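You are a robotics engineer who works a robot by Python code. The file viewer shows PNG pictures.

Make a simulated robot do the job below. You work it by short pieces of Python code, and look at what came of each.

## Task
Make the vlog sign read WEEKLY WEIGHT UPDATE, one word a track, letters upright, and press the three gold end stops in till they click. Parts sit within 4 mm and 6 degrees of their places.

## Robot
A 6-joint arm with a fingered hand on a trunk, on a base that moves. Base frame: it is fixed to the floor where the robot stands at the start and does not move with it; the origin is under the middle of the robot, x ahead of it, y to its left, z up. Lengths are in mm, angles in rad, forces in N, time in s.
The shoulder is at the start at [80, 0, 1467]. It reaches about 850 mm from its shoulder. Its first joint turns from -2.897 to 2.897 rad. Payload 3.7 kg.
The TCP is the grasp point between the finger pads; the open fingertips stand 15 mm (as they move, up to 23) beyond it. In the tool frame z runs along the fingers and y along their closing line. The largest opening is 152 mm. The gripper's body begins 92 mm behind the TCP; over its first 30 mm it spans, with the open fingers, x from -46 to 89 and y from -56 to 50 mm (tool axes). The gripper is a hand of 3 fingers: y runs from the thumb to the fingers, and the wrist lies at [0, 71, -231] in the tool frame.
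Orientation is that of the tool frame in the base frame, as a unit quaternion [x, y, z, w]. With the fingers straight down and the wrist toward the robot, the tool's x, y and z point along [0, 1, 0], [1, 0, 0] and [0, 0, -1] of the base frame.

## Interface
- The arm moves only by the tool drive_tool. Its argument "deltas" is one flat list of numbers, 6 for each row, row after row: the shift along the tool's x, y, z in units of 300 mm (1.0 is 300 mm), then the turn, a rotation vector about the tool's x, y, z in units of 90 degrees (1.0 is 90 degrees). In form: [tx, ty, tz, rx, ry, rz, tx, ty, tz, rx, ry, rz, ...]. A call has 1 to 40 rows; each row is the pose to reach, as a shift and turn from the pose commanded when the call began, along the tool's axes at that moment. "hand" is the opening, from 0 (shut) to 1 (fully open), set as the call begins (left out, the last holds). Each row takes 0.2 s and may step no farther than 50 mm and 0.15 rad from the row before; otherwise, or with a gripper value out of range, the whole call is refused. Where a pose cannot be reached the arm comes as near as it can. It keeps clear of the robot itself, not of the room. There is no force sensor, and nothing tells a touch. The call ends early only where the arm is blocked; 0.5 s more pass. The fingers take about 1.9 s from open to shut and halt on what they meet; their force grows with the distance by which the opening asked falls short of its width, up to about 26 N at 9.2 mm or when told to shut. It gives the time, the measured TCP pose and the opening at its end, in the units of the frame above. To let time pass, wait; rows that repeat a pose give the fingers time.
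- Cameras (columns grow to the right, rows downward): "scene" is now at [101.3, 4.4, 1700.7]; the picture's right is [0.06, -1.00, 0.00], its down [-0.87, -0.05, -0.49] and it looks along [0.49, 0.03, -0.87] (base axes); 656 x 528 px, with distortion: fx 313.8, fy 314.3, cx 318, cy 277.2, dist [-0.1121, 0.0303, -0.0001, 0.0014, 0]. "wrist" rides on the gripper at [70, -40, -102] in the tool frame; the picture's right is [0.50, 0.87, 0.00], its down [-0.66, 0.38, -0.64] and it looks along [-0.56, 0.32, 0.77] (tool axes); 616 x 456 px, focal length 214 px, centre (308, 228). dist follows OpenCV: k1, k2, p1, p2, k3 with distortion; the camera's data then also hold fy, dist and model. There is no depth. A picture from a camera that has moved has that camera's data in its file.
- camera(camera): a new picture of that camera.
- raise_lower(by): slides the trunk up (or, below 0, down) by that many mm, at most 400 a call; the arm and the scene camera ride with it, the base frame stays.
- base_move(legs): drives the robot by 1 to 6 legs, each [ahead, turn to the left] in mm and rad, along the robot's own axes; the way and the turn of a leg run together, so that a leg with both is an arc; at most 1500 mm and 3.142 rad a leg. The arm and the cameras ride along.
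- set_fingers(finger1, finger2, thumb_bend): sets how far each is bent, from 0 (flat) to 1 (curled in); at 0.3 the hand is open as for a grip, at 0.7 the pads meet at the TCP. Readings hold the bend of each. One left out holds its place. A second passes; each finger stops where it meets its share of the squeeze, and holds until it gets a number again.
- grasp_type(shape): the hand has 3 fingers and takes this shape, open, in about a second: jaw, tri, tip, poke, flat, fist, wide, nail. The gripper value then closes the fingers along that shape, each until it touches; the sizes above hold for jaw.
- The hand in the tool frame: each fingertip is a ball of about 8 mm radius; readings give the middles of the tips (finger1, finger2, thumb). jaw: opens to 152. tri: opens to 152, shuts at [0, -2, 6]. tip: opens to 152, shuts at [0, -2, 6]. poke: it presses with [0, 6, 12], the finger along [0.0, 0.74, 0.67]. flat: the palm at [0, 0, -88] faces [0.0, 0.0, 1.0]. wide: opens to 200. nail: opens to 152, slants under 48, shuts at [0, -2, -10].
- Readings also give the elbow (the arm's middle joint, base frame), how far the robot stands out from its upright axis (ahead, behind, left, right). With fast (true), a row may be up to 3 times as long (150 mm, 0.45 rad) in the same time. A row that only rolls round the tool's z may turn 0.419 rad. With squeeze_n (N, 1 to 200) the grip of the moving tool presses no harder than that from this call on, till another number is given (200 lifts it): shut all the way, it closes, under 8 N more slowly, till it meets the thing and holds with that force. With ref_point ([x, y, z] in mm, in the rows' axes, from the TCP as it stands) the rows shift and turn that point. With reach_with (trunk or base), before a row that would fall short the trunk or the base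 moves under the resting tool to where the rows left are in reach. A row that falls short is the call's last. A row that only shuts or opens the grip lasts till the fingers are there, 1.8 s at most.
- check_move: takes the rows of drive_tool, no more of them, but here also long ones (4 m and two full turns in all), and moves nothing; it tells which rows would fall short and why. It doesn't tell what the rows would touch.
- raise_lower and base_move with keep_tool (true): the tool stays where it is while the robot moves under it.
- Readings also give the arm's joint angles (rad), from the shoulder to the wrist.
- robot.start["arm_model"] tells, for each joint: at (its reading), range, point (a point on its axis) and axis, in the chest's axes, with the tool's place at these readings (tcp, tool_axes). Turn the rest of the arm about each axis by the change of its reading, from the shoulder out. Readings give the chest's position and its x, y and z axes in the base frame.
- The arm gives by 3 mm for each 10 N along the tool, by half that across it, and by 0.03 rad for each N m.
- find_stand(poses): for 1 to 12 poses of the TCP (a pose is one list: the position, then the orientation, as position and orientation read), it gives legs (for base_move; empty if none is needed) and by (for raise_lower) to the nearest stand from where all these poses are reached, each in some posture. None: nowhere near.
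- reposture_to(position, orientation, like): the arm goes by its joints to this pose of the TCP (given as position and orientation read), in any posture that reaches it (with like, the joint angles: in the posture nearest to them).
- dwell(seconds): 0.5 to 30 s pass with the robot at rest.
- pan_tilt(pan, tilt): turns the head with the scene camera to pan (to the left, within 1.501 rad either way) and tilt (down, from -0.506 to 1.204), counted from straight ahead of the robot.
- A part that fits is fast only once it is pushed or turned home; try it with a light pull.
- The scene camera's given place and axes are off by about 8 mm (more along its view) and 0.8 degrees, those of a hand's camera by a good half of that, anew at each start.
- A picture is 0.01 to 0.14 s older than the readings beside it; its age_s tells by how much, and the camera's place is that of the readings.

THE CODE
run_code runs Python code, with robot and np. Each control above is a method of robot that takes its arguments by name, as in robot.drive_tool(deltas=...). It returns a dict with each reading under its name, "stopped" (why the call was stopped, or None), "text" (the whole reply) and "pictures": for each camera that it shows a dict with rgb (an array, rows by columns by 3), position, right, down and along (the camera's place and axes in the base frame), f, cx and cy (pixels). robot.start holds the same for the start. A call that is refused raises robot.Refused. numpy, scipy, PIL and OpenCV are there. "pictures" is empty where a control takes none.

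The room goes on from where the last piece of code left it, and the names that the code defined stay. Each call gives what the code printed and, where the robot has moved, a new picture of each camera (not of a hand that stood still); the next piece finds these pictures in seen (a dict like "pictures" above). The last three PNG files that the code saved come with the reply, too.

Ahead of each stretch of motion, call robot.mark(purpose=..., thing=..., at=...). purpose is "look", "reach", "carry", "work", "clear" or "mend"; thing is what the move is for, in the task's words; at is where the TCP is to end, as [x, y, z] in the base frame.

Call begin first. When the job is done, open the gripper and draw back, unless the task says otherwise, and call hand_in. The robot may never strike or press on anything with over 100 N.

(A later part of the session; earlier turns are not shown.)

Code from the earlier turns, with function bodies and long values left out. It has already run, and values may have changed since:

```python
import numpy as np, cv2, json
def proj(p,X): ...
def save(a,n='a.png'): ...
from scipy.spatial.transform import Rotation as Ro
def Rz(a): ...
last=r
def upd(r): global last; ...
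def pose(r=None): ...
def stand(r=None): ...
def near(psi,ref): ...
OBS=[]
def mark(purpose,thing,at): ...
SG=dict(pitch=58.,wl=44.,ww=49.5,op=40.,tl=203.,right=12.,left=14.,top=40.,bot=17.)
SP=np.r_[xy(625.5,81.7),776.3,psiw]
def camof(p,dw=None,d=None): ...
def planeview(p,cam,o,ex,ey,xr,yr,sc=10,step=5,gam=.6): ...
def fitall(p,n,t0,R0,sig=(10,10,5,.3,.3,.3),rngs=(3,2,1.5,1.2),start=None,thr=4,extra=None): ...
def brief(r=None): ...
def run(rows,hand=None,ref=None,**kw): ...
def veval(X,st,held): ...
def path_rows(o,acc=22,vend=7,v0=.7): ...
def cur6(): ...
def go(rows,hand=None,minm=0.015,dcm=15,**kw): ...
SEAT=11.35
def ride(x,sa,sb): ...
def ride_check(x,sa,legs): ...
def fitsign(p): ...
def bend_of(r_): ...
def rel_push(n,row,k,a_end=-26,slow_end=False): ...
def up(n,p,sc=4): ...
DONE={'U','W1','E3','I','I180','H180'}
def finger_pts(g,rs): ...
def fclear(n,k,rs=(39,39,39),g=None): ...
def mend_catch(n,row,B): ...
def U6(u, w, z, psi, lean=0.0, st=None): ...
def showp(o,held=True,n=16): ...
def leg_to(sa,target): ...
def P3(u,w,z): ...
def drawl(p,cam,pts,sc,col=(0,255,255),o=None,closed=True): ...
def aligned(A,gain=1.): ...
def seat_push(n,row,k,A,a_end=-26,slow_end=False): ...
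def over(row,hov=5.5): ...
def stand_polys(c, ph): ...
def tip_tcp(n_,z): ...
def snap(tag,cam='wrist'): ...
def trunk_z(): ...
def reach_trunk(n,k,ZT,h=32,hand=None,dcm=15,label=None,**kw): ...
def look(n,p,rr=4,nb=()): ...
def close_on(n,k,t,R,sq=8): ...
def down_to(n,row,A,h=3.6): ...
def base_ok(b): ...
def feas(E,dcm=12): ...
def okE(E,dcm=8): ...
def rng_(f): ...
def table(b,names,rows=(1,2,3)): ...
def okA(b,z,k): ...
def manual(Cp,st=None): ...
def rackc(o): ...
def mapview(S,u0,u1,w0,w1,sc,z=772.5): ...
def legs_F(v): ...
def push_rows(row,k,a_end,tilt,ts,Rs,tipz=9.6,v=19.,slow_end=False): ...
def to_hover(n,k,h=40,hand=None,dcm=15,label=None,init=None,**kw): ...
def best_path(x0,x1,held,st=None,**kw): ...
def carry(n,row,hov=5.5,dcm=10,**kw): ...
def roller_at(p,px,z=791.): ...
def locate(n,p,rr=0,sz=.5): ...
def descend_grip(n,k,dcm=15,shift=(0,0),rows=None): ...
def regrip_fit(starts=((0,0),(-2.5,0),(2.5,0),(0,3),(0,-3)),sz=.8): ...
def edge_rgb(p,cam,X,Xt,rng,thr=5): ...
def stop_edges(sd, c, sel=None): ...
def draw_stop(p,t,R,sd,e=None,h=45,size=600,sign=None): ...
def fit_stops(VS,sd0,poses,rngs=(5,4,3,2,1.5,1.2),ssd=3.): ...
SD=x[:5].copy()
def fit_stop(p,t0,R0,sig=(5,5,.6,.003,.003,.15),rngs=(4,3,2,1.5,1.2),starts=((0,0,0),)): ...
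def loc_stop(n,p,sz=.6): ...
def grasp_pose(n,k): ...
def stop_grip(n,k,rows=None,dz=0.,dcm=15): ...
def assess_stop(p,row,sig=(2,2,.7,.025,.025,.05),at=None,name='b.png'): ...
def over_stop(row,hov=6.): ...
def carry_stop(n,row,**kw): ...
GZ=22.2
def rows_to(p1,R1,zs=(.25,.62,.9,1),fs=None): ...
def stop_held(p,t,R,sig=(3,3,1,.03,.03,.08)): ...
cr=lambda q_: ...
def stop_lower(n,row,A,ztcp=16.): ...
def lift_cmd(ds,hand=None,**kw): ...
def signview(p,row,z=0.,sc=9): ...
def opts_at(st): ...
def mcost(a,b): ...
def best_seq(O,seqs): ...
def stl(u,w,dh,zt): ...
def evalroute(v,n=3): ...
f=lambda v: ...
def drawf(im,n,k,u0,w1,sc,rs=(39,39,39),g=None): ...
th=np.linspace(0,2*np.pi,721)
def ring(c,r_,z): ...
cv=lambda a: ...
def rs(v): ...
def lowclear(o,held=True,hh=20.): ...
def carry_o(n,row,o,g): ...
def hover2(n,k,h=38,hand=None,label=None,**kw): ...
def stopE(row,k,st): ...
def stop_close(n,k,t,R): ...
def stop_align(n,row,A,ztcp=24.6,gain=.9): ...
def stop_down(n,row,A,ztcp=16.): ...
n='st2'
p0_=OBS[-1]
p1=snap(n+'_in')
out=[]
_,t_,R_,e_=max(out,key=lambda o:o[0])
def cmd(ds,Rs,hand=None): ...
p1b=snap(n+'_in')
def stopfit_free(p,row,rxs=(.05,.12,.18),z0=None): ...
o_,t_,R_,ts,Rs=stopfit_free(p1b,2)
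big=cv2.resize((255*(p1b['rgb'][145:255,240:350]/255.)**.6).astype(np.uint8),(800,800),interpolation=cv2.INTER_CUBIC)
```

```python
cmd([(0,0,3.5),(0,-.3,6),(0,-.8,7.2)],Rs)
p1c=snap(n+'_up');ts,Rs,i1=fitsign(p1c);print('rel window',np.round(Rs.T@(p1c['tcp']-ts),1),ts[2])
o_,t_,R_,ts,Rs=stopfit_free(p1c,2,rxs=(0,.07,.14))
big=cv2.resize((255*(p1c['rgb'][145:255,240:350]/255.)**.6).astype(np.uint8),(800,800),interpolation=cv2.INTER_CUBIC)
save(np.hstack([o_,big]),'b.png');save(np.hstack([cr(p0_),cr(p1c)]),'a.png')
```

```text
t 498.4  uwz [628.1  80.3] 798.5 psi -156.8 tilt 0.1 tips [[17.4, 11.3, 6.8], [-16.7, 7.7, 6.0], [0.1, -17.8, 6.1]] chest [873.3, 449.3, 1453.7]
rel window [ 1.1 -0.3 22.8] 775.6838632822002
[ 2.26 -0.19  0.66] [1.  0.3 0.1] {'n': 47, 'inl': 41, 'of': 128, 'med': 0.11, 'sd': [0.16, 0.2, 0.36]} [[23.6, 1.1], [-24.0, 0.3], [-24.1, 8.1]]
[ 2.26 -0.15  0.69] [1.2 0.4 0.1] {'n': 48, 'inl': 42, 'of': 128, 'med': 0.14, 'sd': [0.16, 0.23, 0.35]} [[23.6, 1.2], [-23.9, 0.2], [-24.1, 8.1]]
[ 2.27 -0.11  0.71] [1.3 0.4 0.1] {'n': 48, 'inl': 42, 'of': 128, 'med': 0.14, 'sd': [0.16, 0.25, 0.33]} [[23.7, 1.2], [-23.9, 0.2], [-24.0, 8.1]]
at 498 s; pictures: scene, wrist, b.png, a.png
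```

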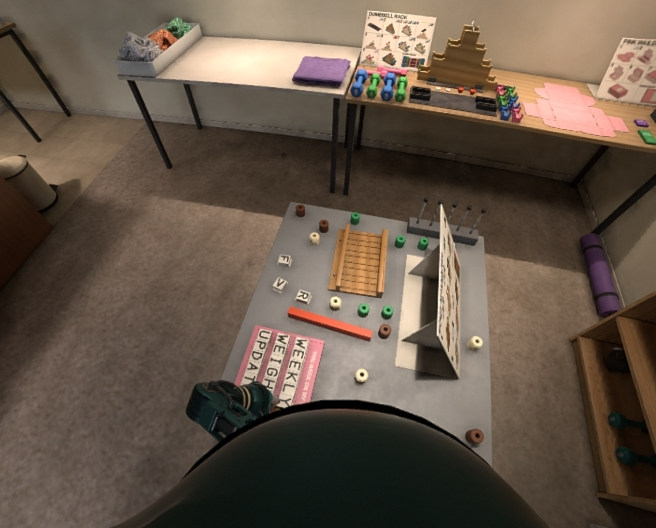

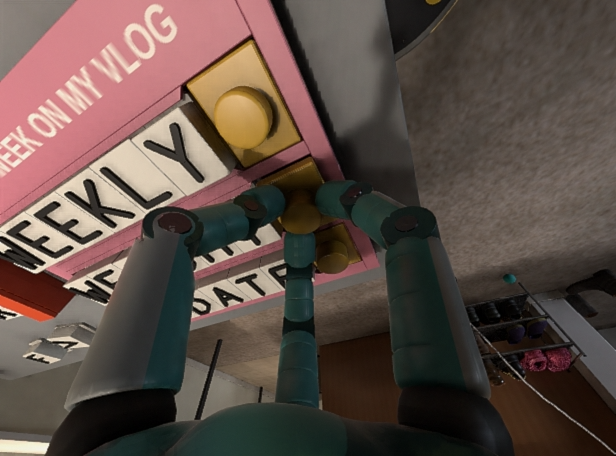

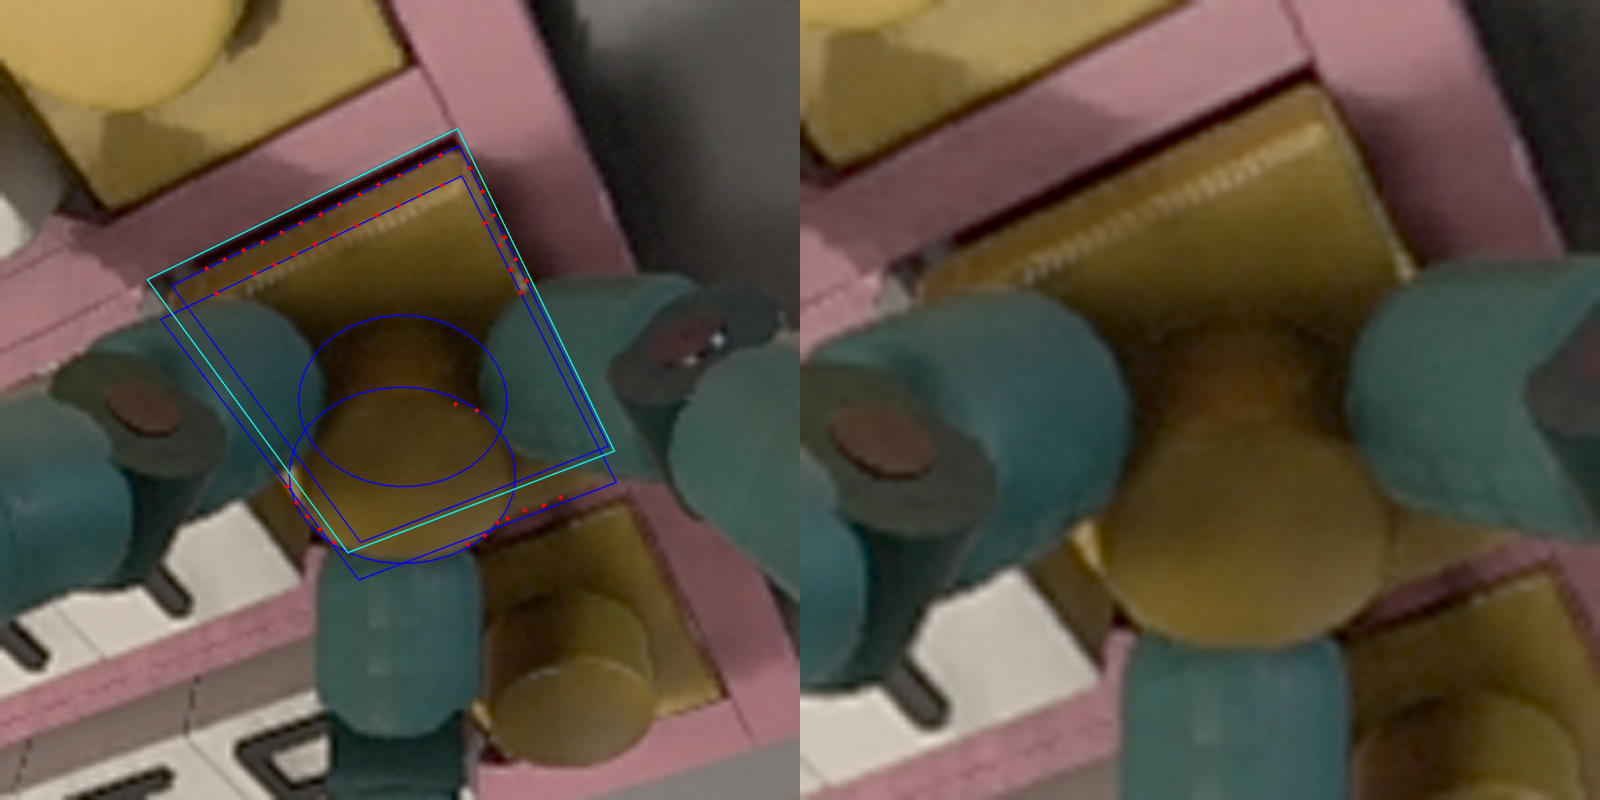

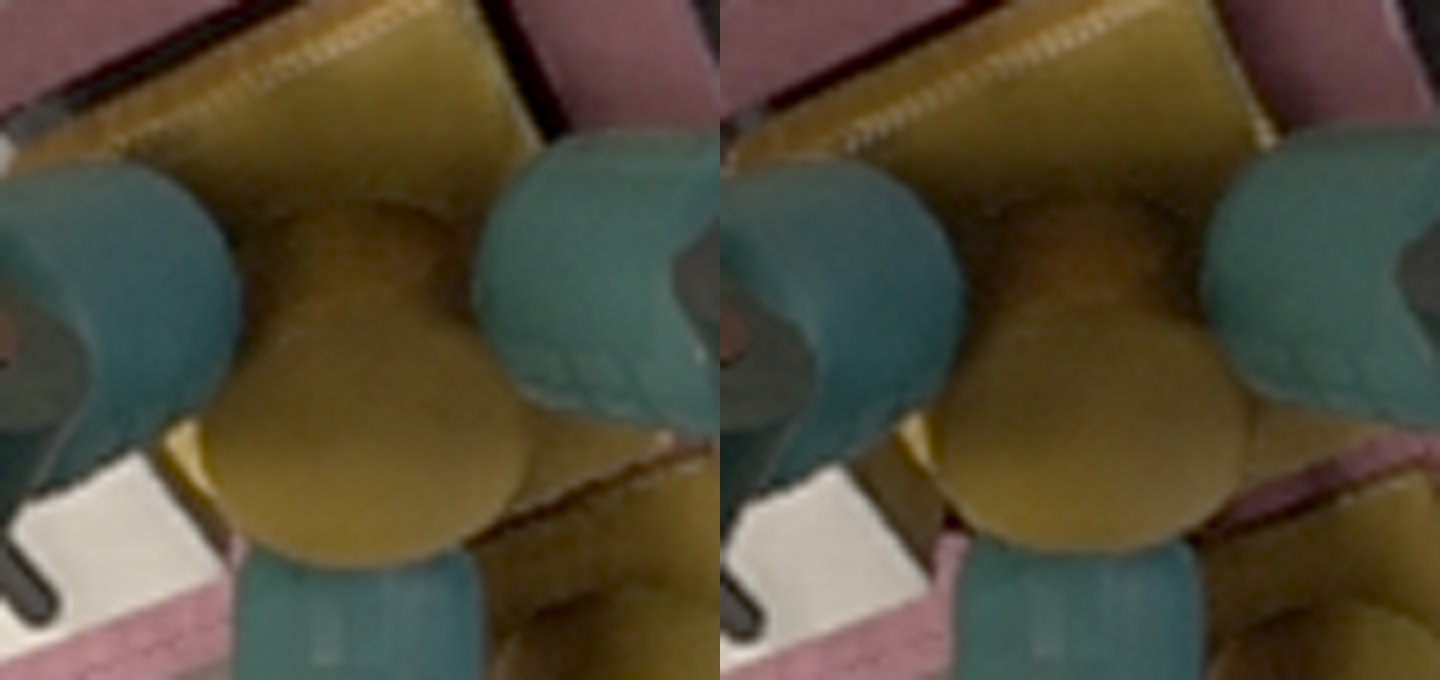

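```python
cmd([(-1.5,0,0),(-1.5,0,-1.6),(-1.5,0,-3.5),(-1.5,0,-4.8)],Rs)
p1=snap(n+'_in');ts,Rs,i1=fitsign(p1);print('rel window',np.round(Rs.T@(p1['tcp']-ts),1),ts[2])
save(np.hstack([cr(p1c),cr(p1)]),'a.png');save(np.hstack([signview(p1c,2),signview(p1,2),signview([q_ for q_ in OBS if q_['tag']=='st1_in'][0],1)]),'c.png')
```

```text
t 499.7  uwz [629.9  81.7] 793.2 psi -157.0 tilt 0.1 tips [[17.4, 11.3, 6.8], [-16.7, 7.7, 6.0], [0.1, -17.8, 6.1]] chest [873.0, 449.3, 1453.8]
rel window [ 0.1 -0.8 18. ] 775.207884724252
at 500 s; pictures: scene, wrist, a.png, c.png
```

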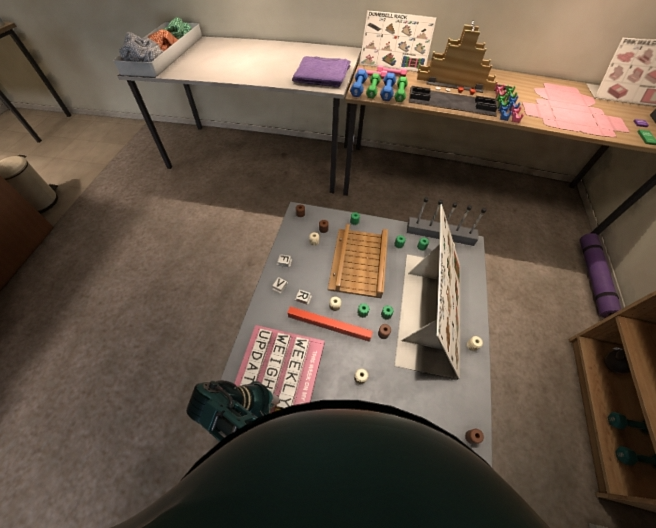

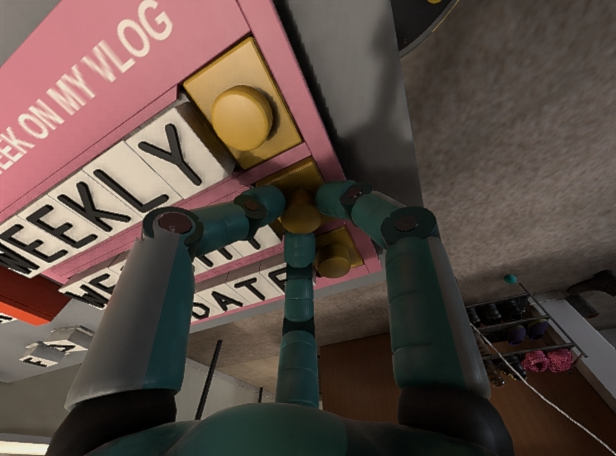

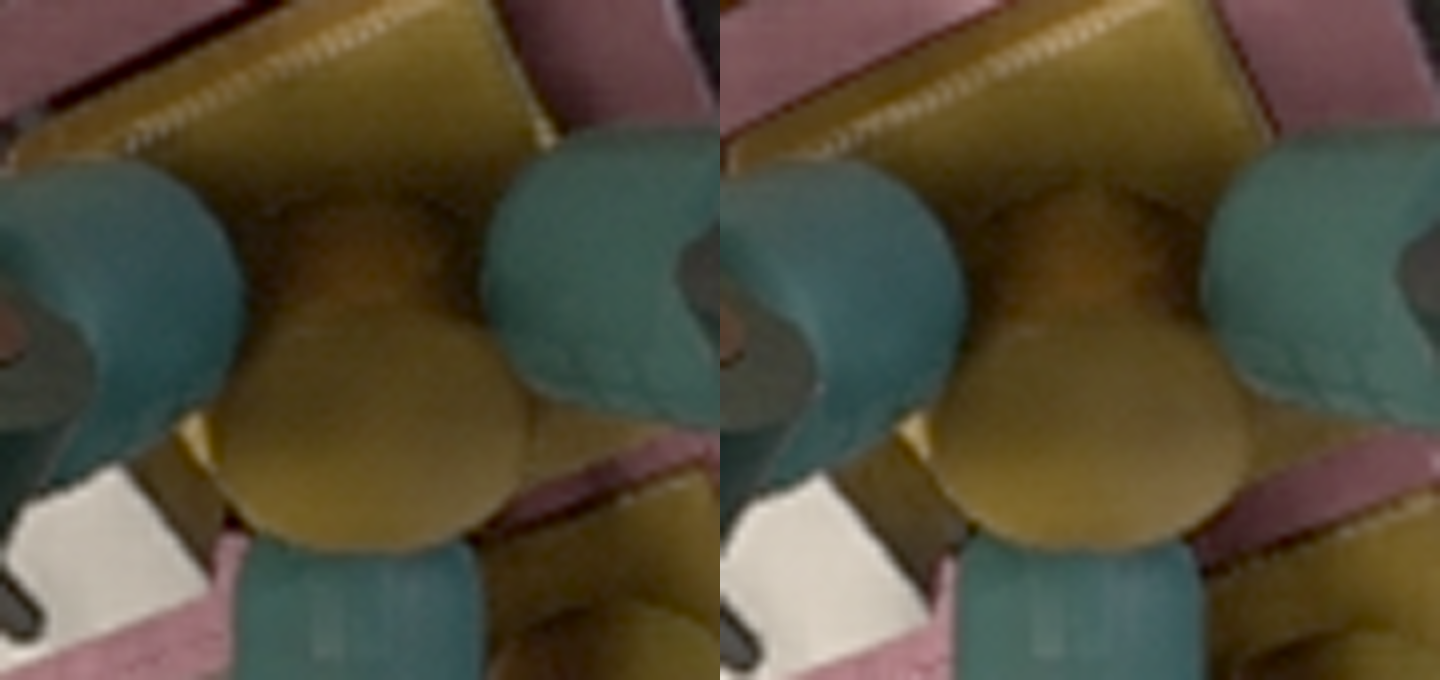

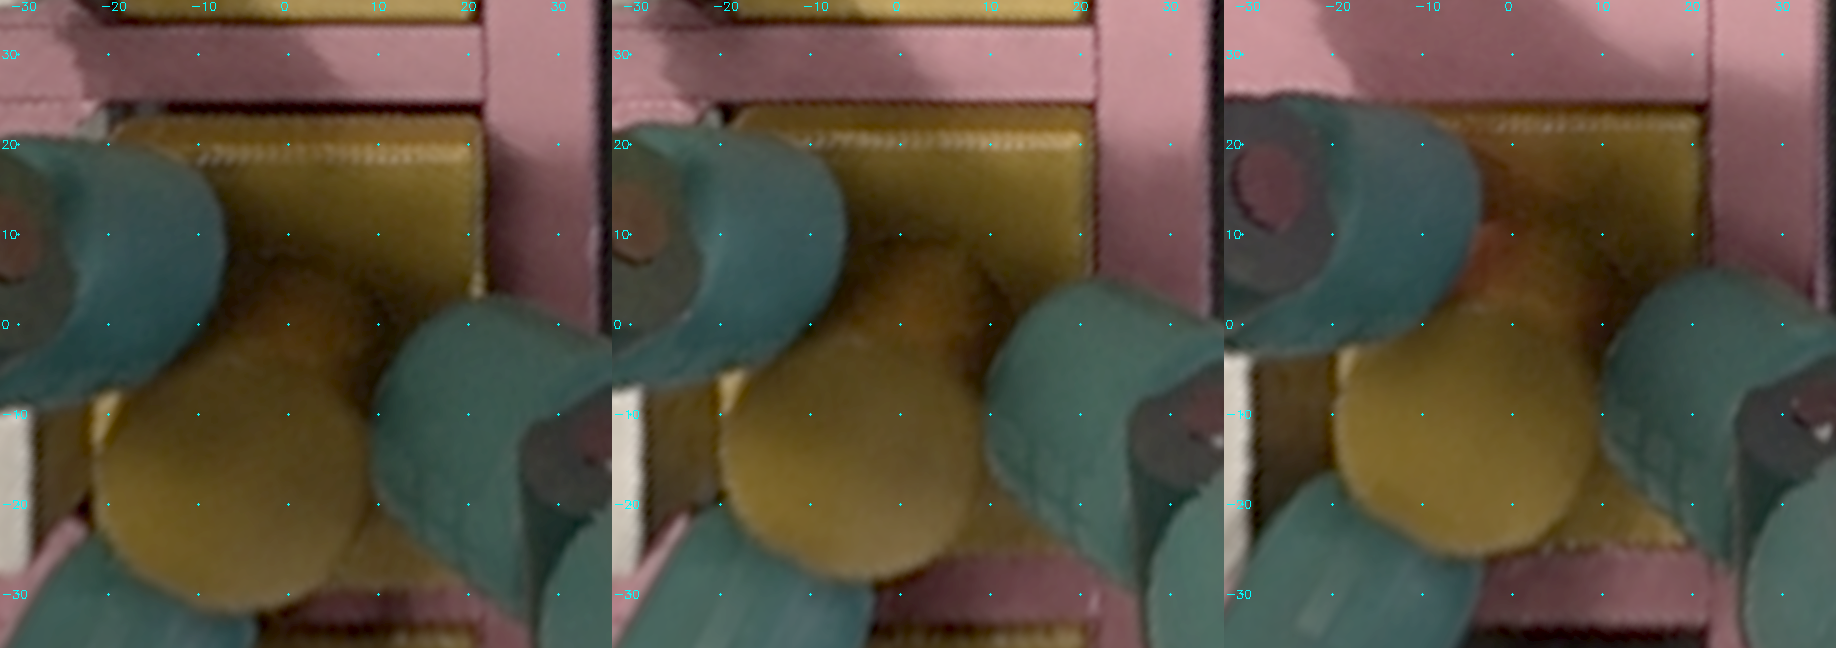

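```python
mark("work","gold end stop",pose()[0]-[0,0,5]);z0=pose()[0][2]
cmd([(0,.4,-2.2),(0,.4,-4.5),(0,.4,-7),(0,.4,-9.5),(0,.4,-12),(0,.4,-13),(0,.4,-13)],Rs);p2=snap(n+'_pressed');ts,Rs,i1=fitsign(p2)
print('moved %.1f of 13; tcp over sign %.1f'%(z0-pose()[0][2],p2['tcp'][2]-ts[2]),'sign z',ts[2],last['stopped'])
save(np.hstack([signview(p1,2),signview(p2,2),signview([q_ for q_ in OBS if q_['tag']=='st1_pressed'][0],1)]),'c.png')
```

```text
t 501.2  uwz [629.1  81.6] 787.9 psi -157.0 tilt 0.3 tips [[17.5, 10.5, 6.4], [-15.4, 8.4, 5.8], [0.1, -17.8, 6.1]] chest [872.3, 452.9, 1455.5]
moved 5.3 of 13; tcp over sign 12.8 sign z 775.0898407432758 None
at 501 s; pictures: scene, wrist, c.png
```

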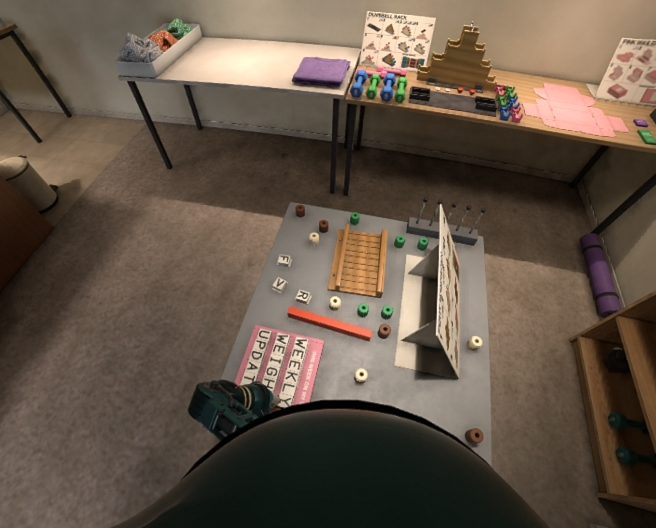

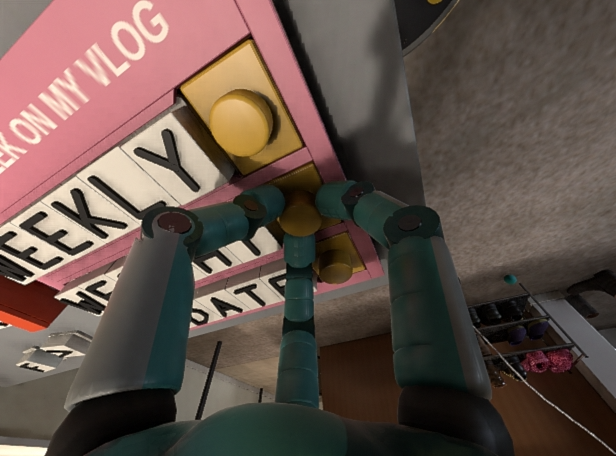

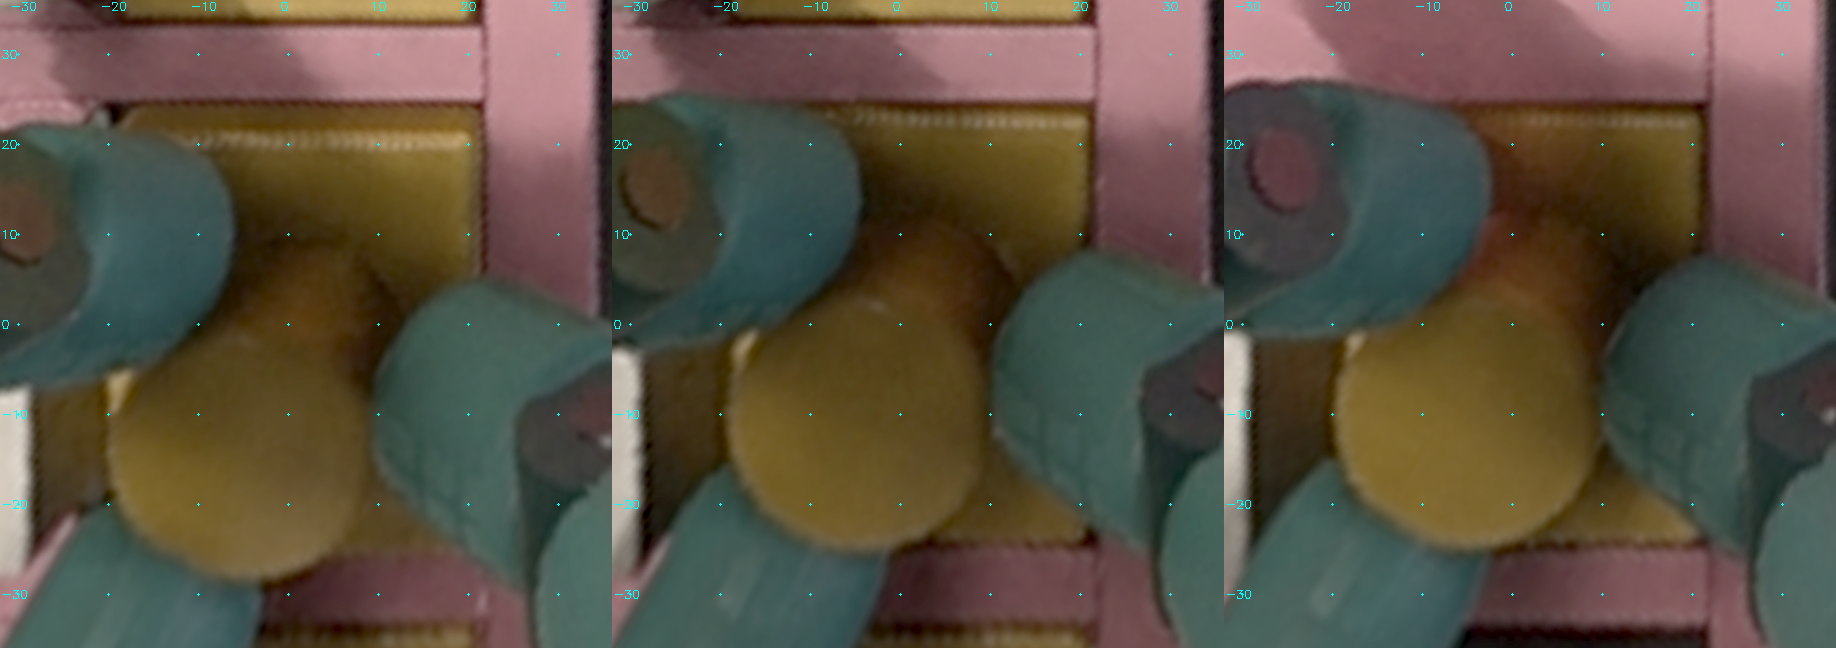

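```python
lift_cmd((4,8,11,13,13));p3=snap(n+'_pull');ts,Rs,i1=fitsign(p3)
print('tcp over sign %.1f (free would be 18.0)'%(p3['tcp'][2]-ts[2]),'tcp z',p3['tcp'][2],'start',z0)
save(np.hstack([signview(p1,2),signview(p2,2),signview(p3,2)]),'c.png')
```

```text
t 502.4  uwz [629.1  81.6] 792.7 psi -156.8 tilt 0.1 tips [[19.2, 11.5, 6.1], [-15.4, 8.4, 5.8], [0.1, -17.8, 6.1]] chest [873.7, 449.7, 1452.7]
tcp over sign 16.9 (free would be 18.0) tcp z 792.7 start 793.2
at 502 s; pictures: scene, wrist, c.png
```

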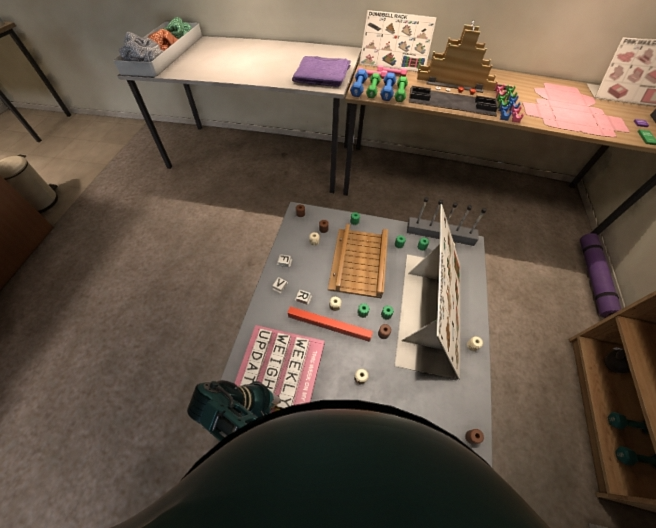

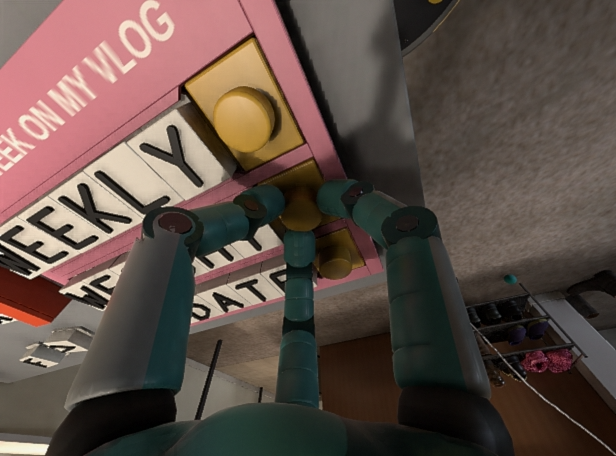

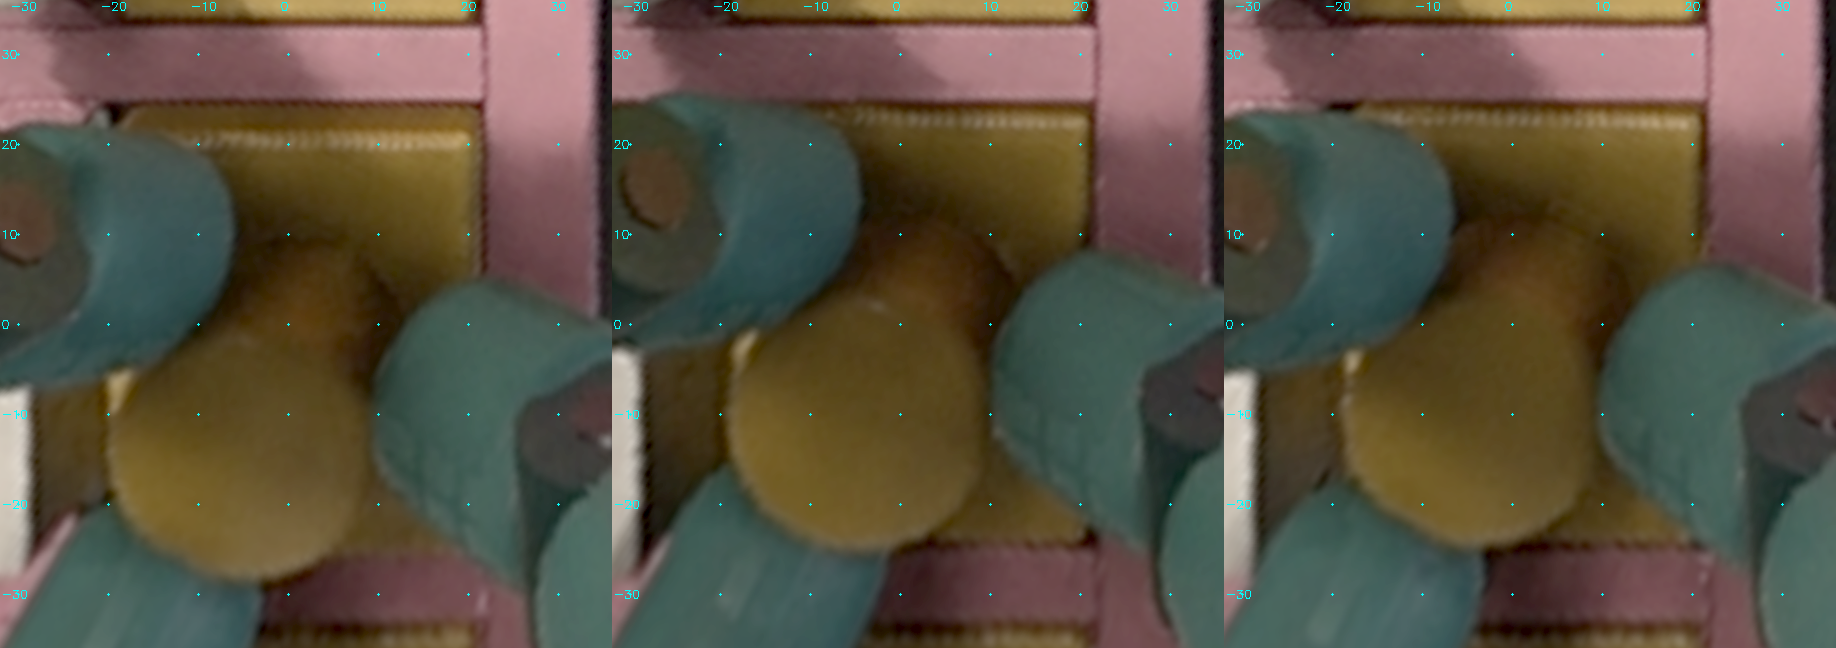

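```python
DONE.add('st2');st=stand();x0=cur6()
for u,w,z,ln in ((640,110,900,.15),(650,130,920,.2),(660,140,930,.25),(680,120,930,.25),(700,80,930,.25),(640,170,930,.2)):
    x=U6(u,w,z,x0[3],ln,st);E=veval(np.array([x]),st,False);print((u,w,z,ln),E['q'].round(2),E['mq'].round(2),E['col'].round(),E['D'].round())
```

```text
(640, 110, 900, 0.15) [[-1.03 -0.1   1.88 -0.67 -1.98 -1.16]] [0.02] [83.] [417.]
(650, 130, 920, 0.2) [[-0.99 -0.07  1.93 -0.7  -1.98 -1.21]] [0.03] [88.] [407.]
(660, 140, 930, 0.25) [[-0.99 -0.06  1.95 -0.71 -1.96 -1.2 ]] [0.05] [90.] [402.]
(680, 120, 930, 0.25) [[-1.06 -0.03  1.93 -0.68 -2.01 -1.14]] [0.] [92.] [407.]
(700, 80, 930, 0.25) [[-1.19 -0.02  1.92 -0.64 -2.08 -1.02]] [-0.08] [91.] [409.]
(640, 170, 930, 0.2) [[-0.87 -0.03  1.92 -0.73 -1.92 -1.33]] [0.08] [93.] [409.]
at 502 s; pictures: none, as the robot has not moved
```

```python
xe=U6(590,190,935,x0[3],.2,st);E=veval(np.array([xe]),st,False);print(E['mq'],E['col'],E['dc']);assert E['mq'][0]>.05
mark("clear","gold end stop",xe)
p0,R0=pose();rv=Ro.from_matrix(R0).as_rotvec()
run(np.array([np.r_[p0+[0,0,d],rv] for d in (0,9,28,40)]),hand=.225)
x1=cur6();x1[3]=near(x1[3],xe[3]);xm=(x1+xe)/2;xm[4:]=xe[4:]*.8;o=manual([x1,xm,xe]);showp(o,False,6)
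go(path_rows(o),hand=1.)
p=snap('final');S=snap('final_s','scene')
ts,Rs,i1=fitsign(p);print(i1,np.round(Rz(SP[3]).T@(ts-SP[:3]),1),np.round(np.degrees(Ro.from_matrix(Rz(SP[3]).T@Rs).as_rotvec()),2))
a=planeview(p,camof(p),ts+Rs@[0,0,11],Rs[:,0],Rs[:,1],(-250,50),(-110,130),sc=4,step=50);save(a,'a.png')
save(mapview(S,0,780,0,882,1.4),'b.png')
```

```text
[0.16366594] [80.70150433] [277.3858934]
t 504.4  uwz [628.2  82.8] 833.4 psi -157.0 tilt 0.0 tips [[23.1, 13.1, 7.4], [-22.5, 13.4, 5.4], [-1.2, -25.5, 6.5]] chest [874.3, 449.9, 1455.2]
[628.  83.] 833 psi -157 tilt 0 [-1.07 -0.05  1.57 -0.59 -1.91 -1.04] D 480 dc 348 col 90 elz 1113 r 277
[621. 104.] 854 psi -157 tilt 3 [-1.01 -0.09  1.69 -0.64 -1.9  -1.1 ] D 457 dc 346 col 84 elz 1112 r 267
[613. 126.] 874 psi -157 tilt 6 [-0.95 -0.12  1.79 -0.69 -1.89 -1.18] D 437 dc 329 col 79 elz 1112 r 259
[605. 147.] 894 psi -157 tilt 9 [-0.88 -0.13  1.87 -0.72 -1.87 -1.26] D 419 dc 310 col 76 elz 1112 r 255
[598. 169.] 915 psi -157 tilt 10 [-0.8  -0.13  1.94 -0.74 -1.85 -1.35] D 404 dc 293 col 76 elz 1112 r 254
[590. 190.] 935 psi -157 tilt 11 [-0.73 -0.11  2.   -0.75 -1.83 -1.45] D 391 dc 277 col 80 elz 1112 r 257
rows 6 D 470 mq 0.10 dq 0.11 card 277 | t 506.1  uwz [590.  188.7] 934.4 psi -156.7 tilt 11.4 tips [[72.6, 42.0, 6.0], [-72.4, 41.1, 6.0], [0.6, -83.9, 6.5]] chest [874.4, 450.0, 1455.2]
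   miss [ 0.2  1.2 -0.6] [ 0.15 -0.2   0.16]
{'n': 231, 'of': 440, 'med': 0.16, 'sd': array([0.094, 0.1  , 0.229, 0.001, 0.001, 0.001])} [ 0.2 -1.   0.4] [ 0.05 -0.11  0.06]
at 506 s; pictures: scene, wrist, a.png, b.png
```

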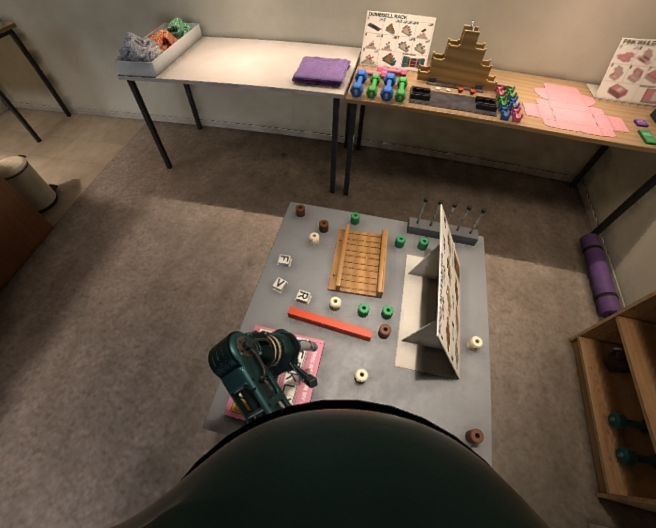

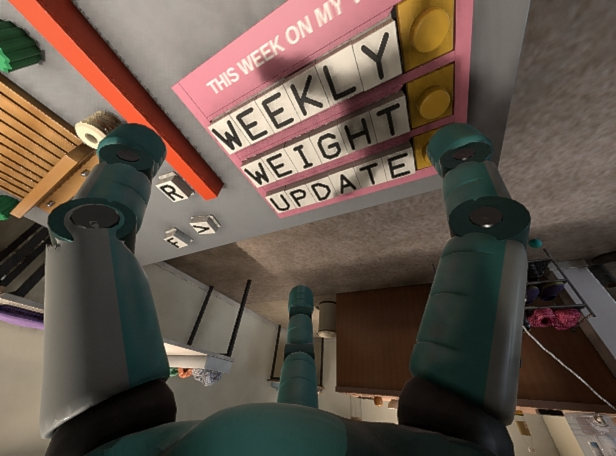

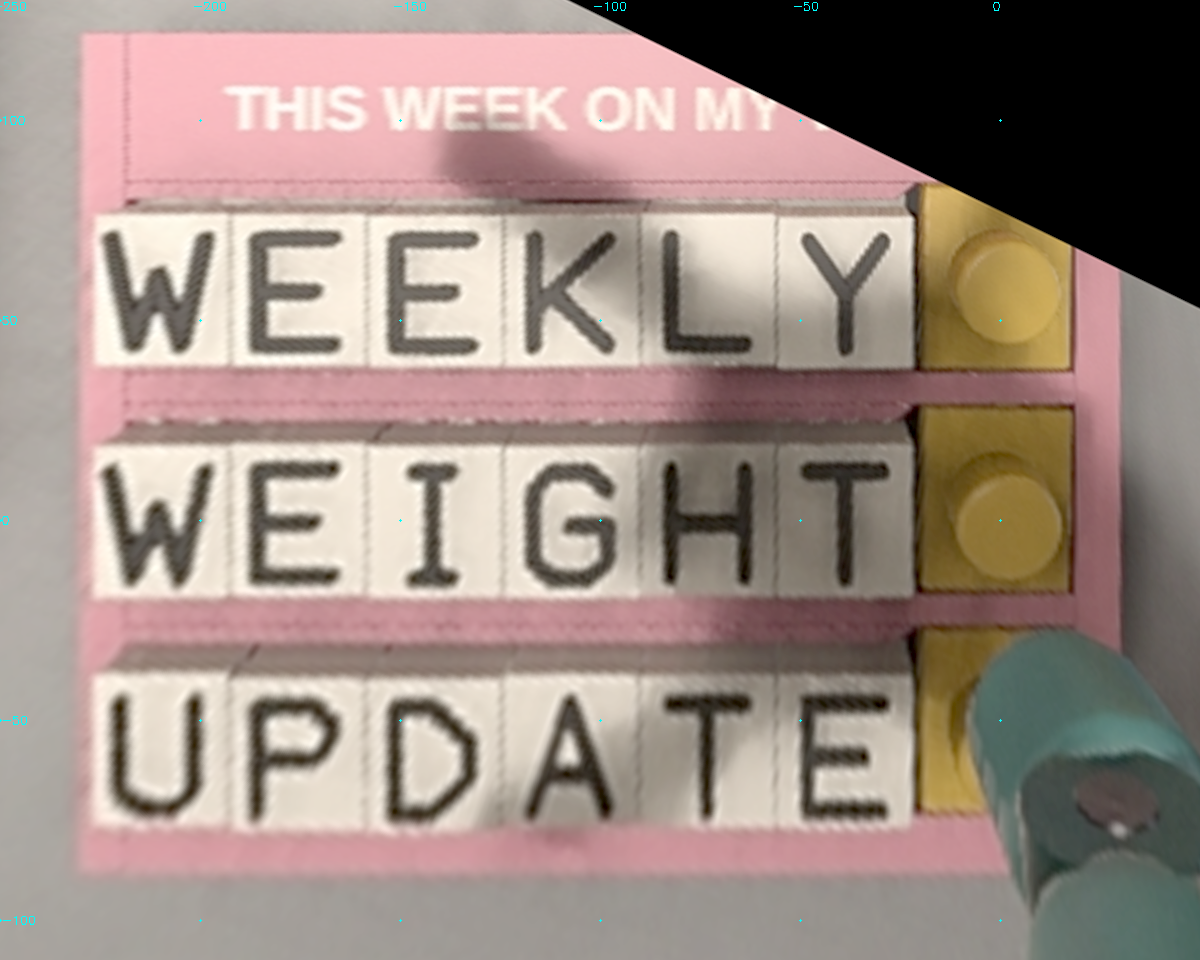

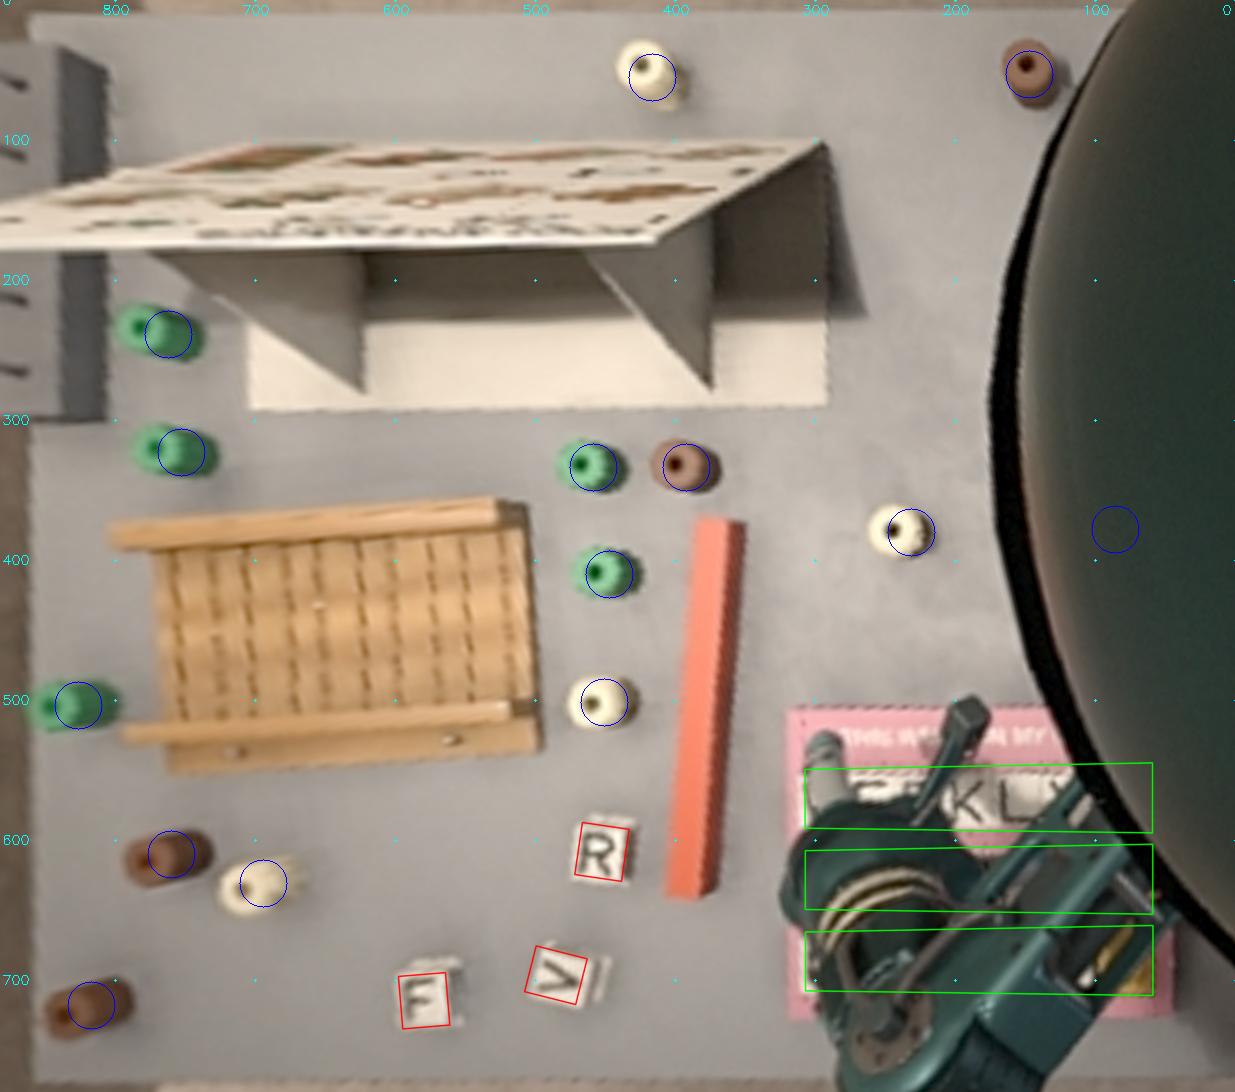

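```python
for tag,rows_ in (('final',(1,2)),('st2_pull',(1,3))):
    q_=[x for x in OBS if x['tag']==tag][-1];ts,Rs,i1=fitsign(q_)
    for row in rows_:
        wc=ts+Rs@[0,(2-row)*SG['pitch'],0];t_,R_,i_,e_=fit_stop(q_,wc+Rs@[1,0,-7.],Rs,sig=(2,1.5,2,.01,.01,.02),rngs=(3,2,1.5,1.2));print(tag,'stop row',row,np.round(Rs.T@(t_-wc),1),np.round(np.degrees(Ro.from_matrix(Rs.T@R_).as_rotvec()),1),i_['inl'],i_['n'])
ts,Rs,i1=fitsign(p)
for row,names in ((1,('W2','E1','E2','K','L','Y')),(2,('W1','E4','I','G','H','T1')),(3,('U','P','D','A','T2','E3'))):
    wc=ts+Rs@[0,(2-row)*SG['pitch'],0];out=[]
    for j,m in enumerate(names):
        t_,R_,i_,e_=fitall(p,m,wc+Rs@[-39.6-(5-j)*33.9,0,SEAT],Rs,sig=(2,1.5,1,.02,.02,.04),rngs=(2,1.5));out.append((m[0],np.round(Rs.T@(t_-wc),1).tolist(),round(np.degrees(Ro.from_matrix(Rs.T@R_).as_rotvec()[2]),1)))
    print(row,out)
```

```text
final stop row 1 [-0.2  0.2 -3.5] [-0.6  0.8 -0.5] 51 86
final stop row 2 [ 1.7 -0.6 -8.5] [-0.6 -0.2 -2.8] 79 120
st2_pull stop row 1 [ 1.2  0.  -7.6] [ 0.1 -0.5 -0.7] 75 105
st2_pull stop row 3 [ 1.3 -0.5 -7.8] [-0.3 -0.5  1.2] 48 83
1 [('W', [-208.9, -0.1, 11.9], np.float64(-0.6)), ('E', [-174.3, -0.0, 13.0], np.float64(0.7)), ('E', [-141.8, -1.3, 9.8], np.float64(-0.1)), ('K', [-107.1, 0.0, 13.3], np.float64(-1.3)), ('L', [-73.4, 0.1, 12.6], np.float64(-0.3)), ('Y', [-39.4, -0.2, 14.2], np.float64(0.0))]
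2 [('W', [-211.2, -0.5, 11.0], np.float64(-0.1)), ('E', [-174.7, -0.3, 10.7], np.float64(0.3)), ('I', [-142.3, -1.9, 8.2], np.float64(0.6)), ('G', [-107.5, -0.9, 12.7], np.float64(-0.9)), ('H', [-72.4, -0.3, 10.2], np.float64(0.1)), ('T', [-38.6, -1.3, 8.6], np.float64(0.0))]
3 [('U', [-209.1, 1.1, 11.7], np.float64(-0.2)), ('P', [-175.7, -0.5, 11.2], np.float64(0.9)), ('D', [-142.7, -0.5, 11.3], np.float64(-0.6)), ('A', [-107.2, -0.2, 10.3], np.float64(0.0)), ('T', [-74.0, 1.3, 12.4], np.float64(0.1)), ('E', [-38.7, -1.1, 9.2], np.float64(-0.5))]
at 506 s; pictures: none, as the robot has not moved
```

```python
ts,Rs,i1=fitsign(p);ims=[];cam=camof(p);box=(385,0,475,140);sc=7
for z in (-7.7,-3.5):
    im=cv2.resize((255*(p['rgb'][box[1]:box[3],box[0]:box[2]]/255.)**.7).astype(np.uint8),None,fx=sc,fy=sc,interpolation=cv2.INTER_CUBIC)
    for row in (1,2):
        c=ts+Rs@[1.25,(2-row)*SG['pitch']-.2,z]
        for X in (c+np.array([[a*SD[0]/2,b*SD[1]/2,SD[2]] for a,b in ((1,1),(1,-1),(-1,-1),(-1,1))])@Rs.T,c+np.c_[SD[3]*np.cos(th),SD[3]*np.sin(th),np.full(len(th),SD[4])]@Rs.T):
            cv2.polylines(im,[(((proj(cam,X)-box[:2]+.5)*sc)*16).astype(np.int32)],True,(0,0,255),1,cv2.LINE_AA,4)
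    cv2.putText(im,'z %.1f'%z,(5,25),0,.8,(255,0,0),2);ims.append(im)
save(np.hstack(ims),'a.png')
wc=ts+Rs@[0,SG['pitch'],0]
for z in (-8.5,-7.7,-6.5):
    t_,R_,i_,e_=fit_stop(p,wc+Rs@[1.2,0,z],Rs,sig=(.4,.4,2,.005,.005,.01),rngs=(1.5,1.2));print(np.round(Rs.T@(t_-wc),1),i_)
```

```text
[  2.   -0.9 -10.7] {'n': 95, 'inl': 71, 'of': 140, 'med': 0.24, 'sd': [0.13, 0.16, 0.49]}
[  2.   -0.8 -10.7] {'n': 95, 'inl': 71, 'of': 140, 'med': 0.24, 'sd': [0.13, 0.16, 0.49]}
[  2.   -0.8 -10.5] {'n': 96, 'inl': 72, 'of': 140, 'med': 0.24, 'sd': [0.12, 0.16, 0.49]}
at 506 s; pictures: a.png
```

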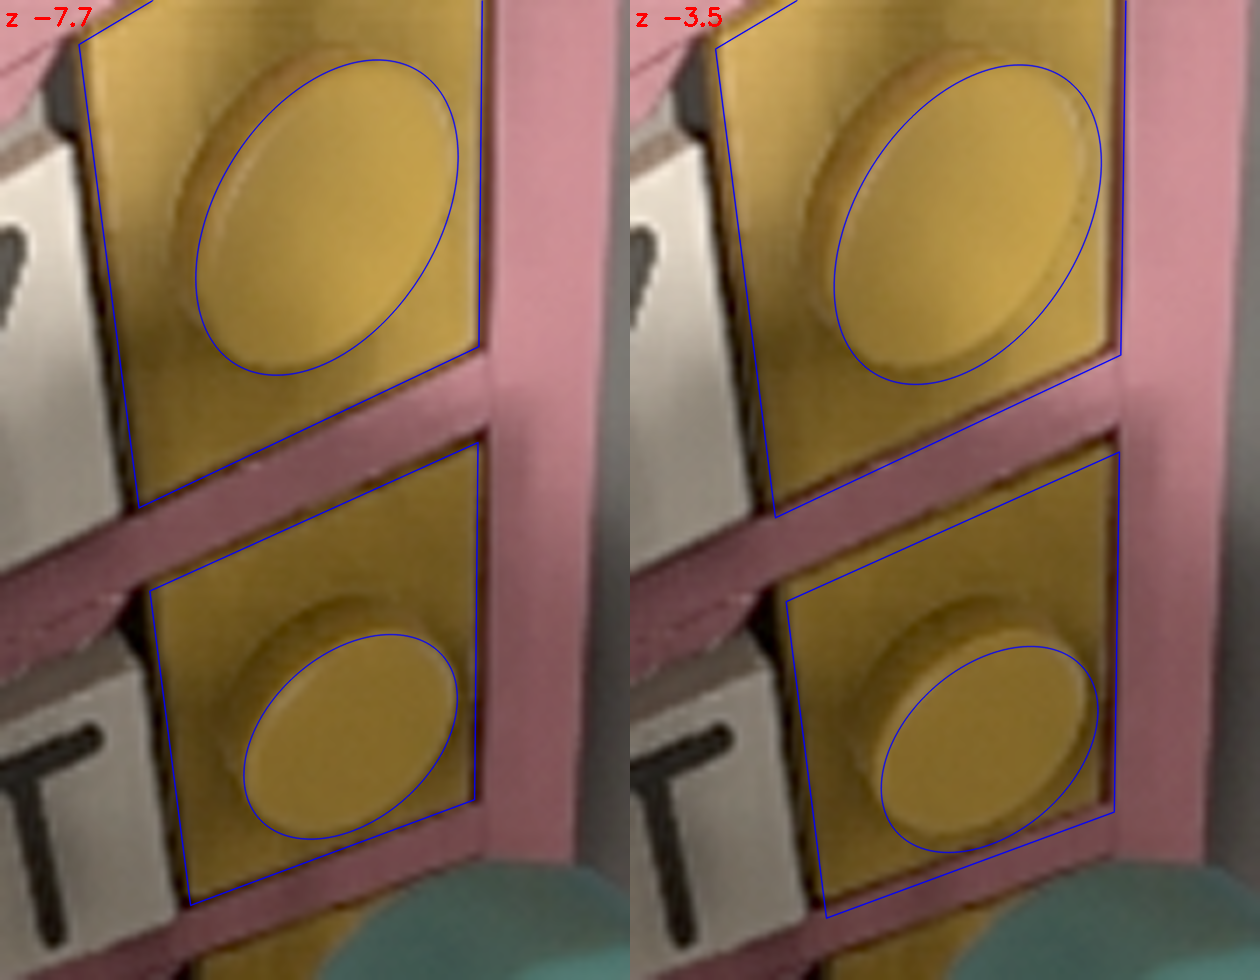

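Request:
hand_in()

```text
Handed in.
```

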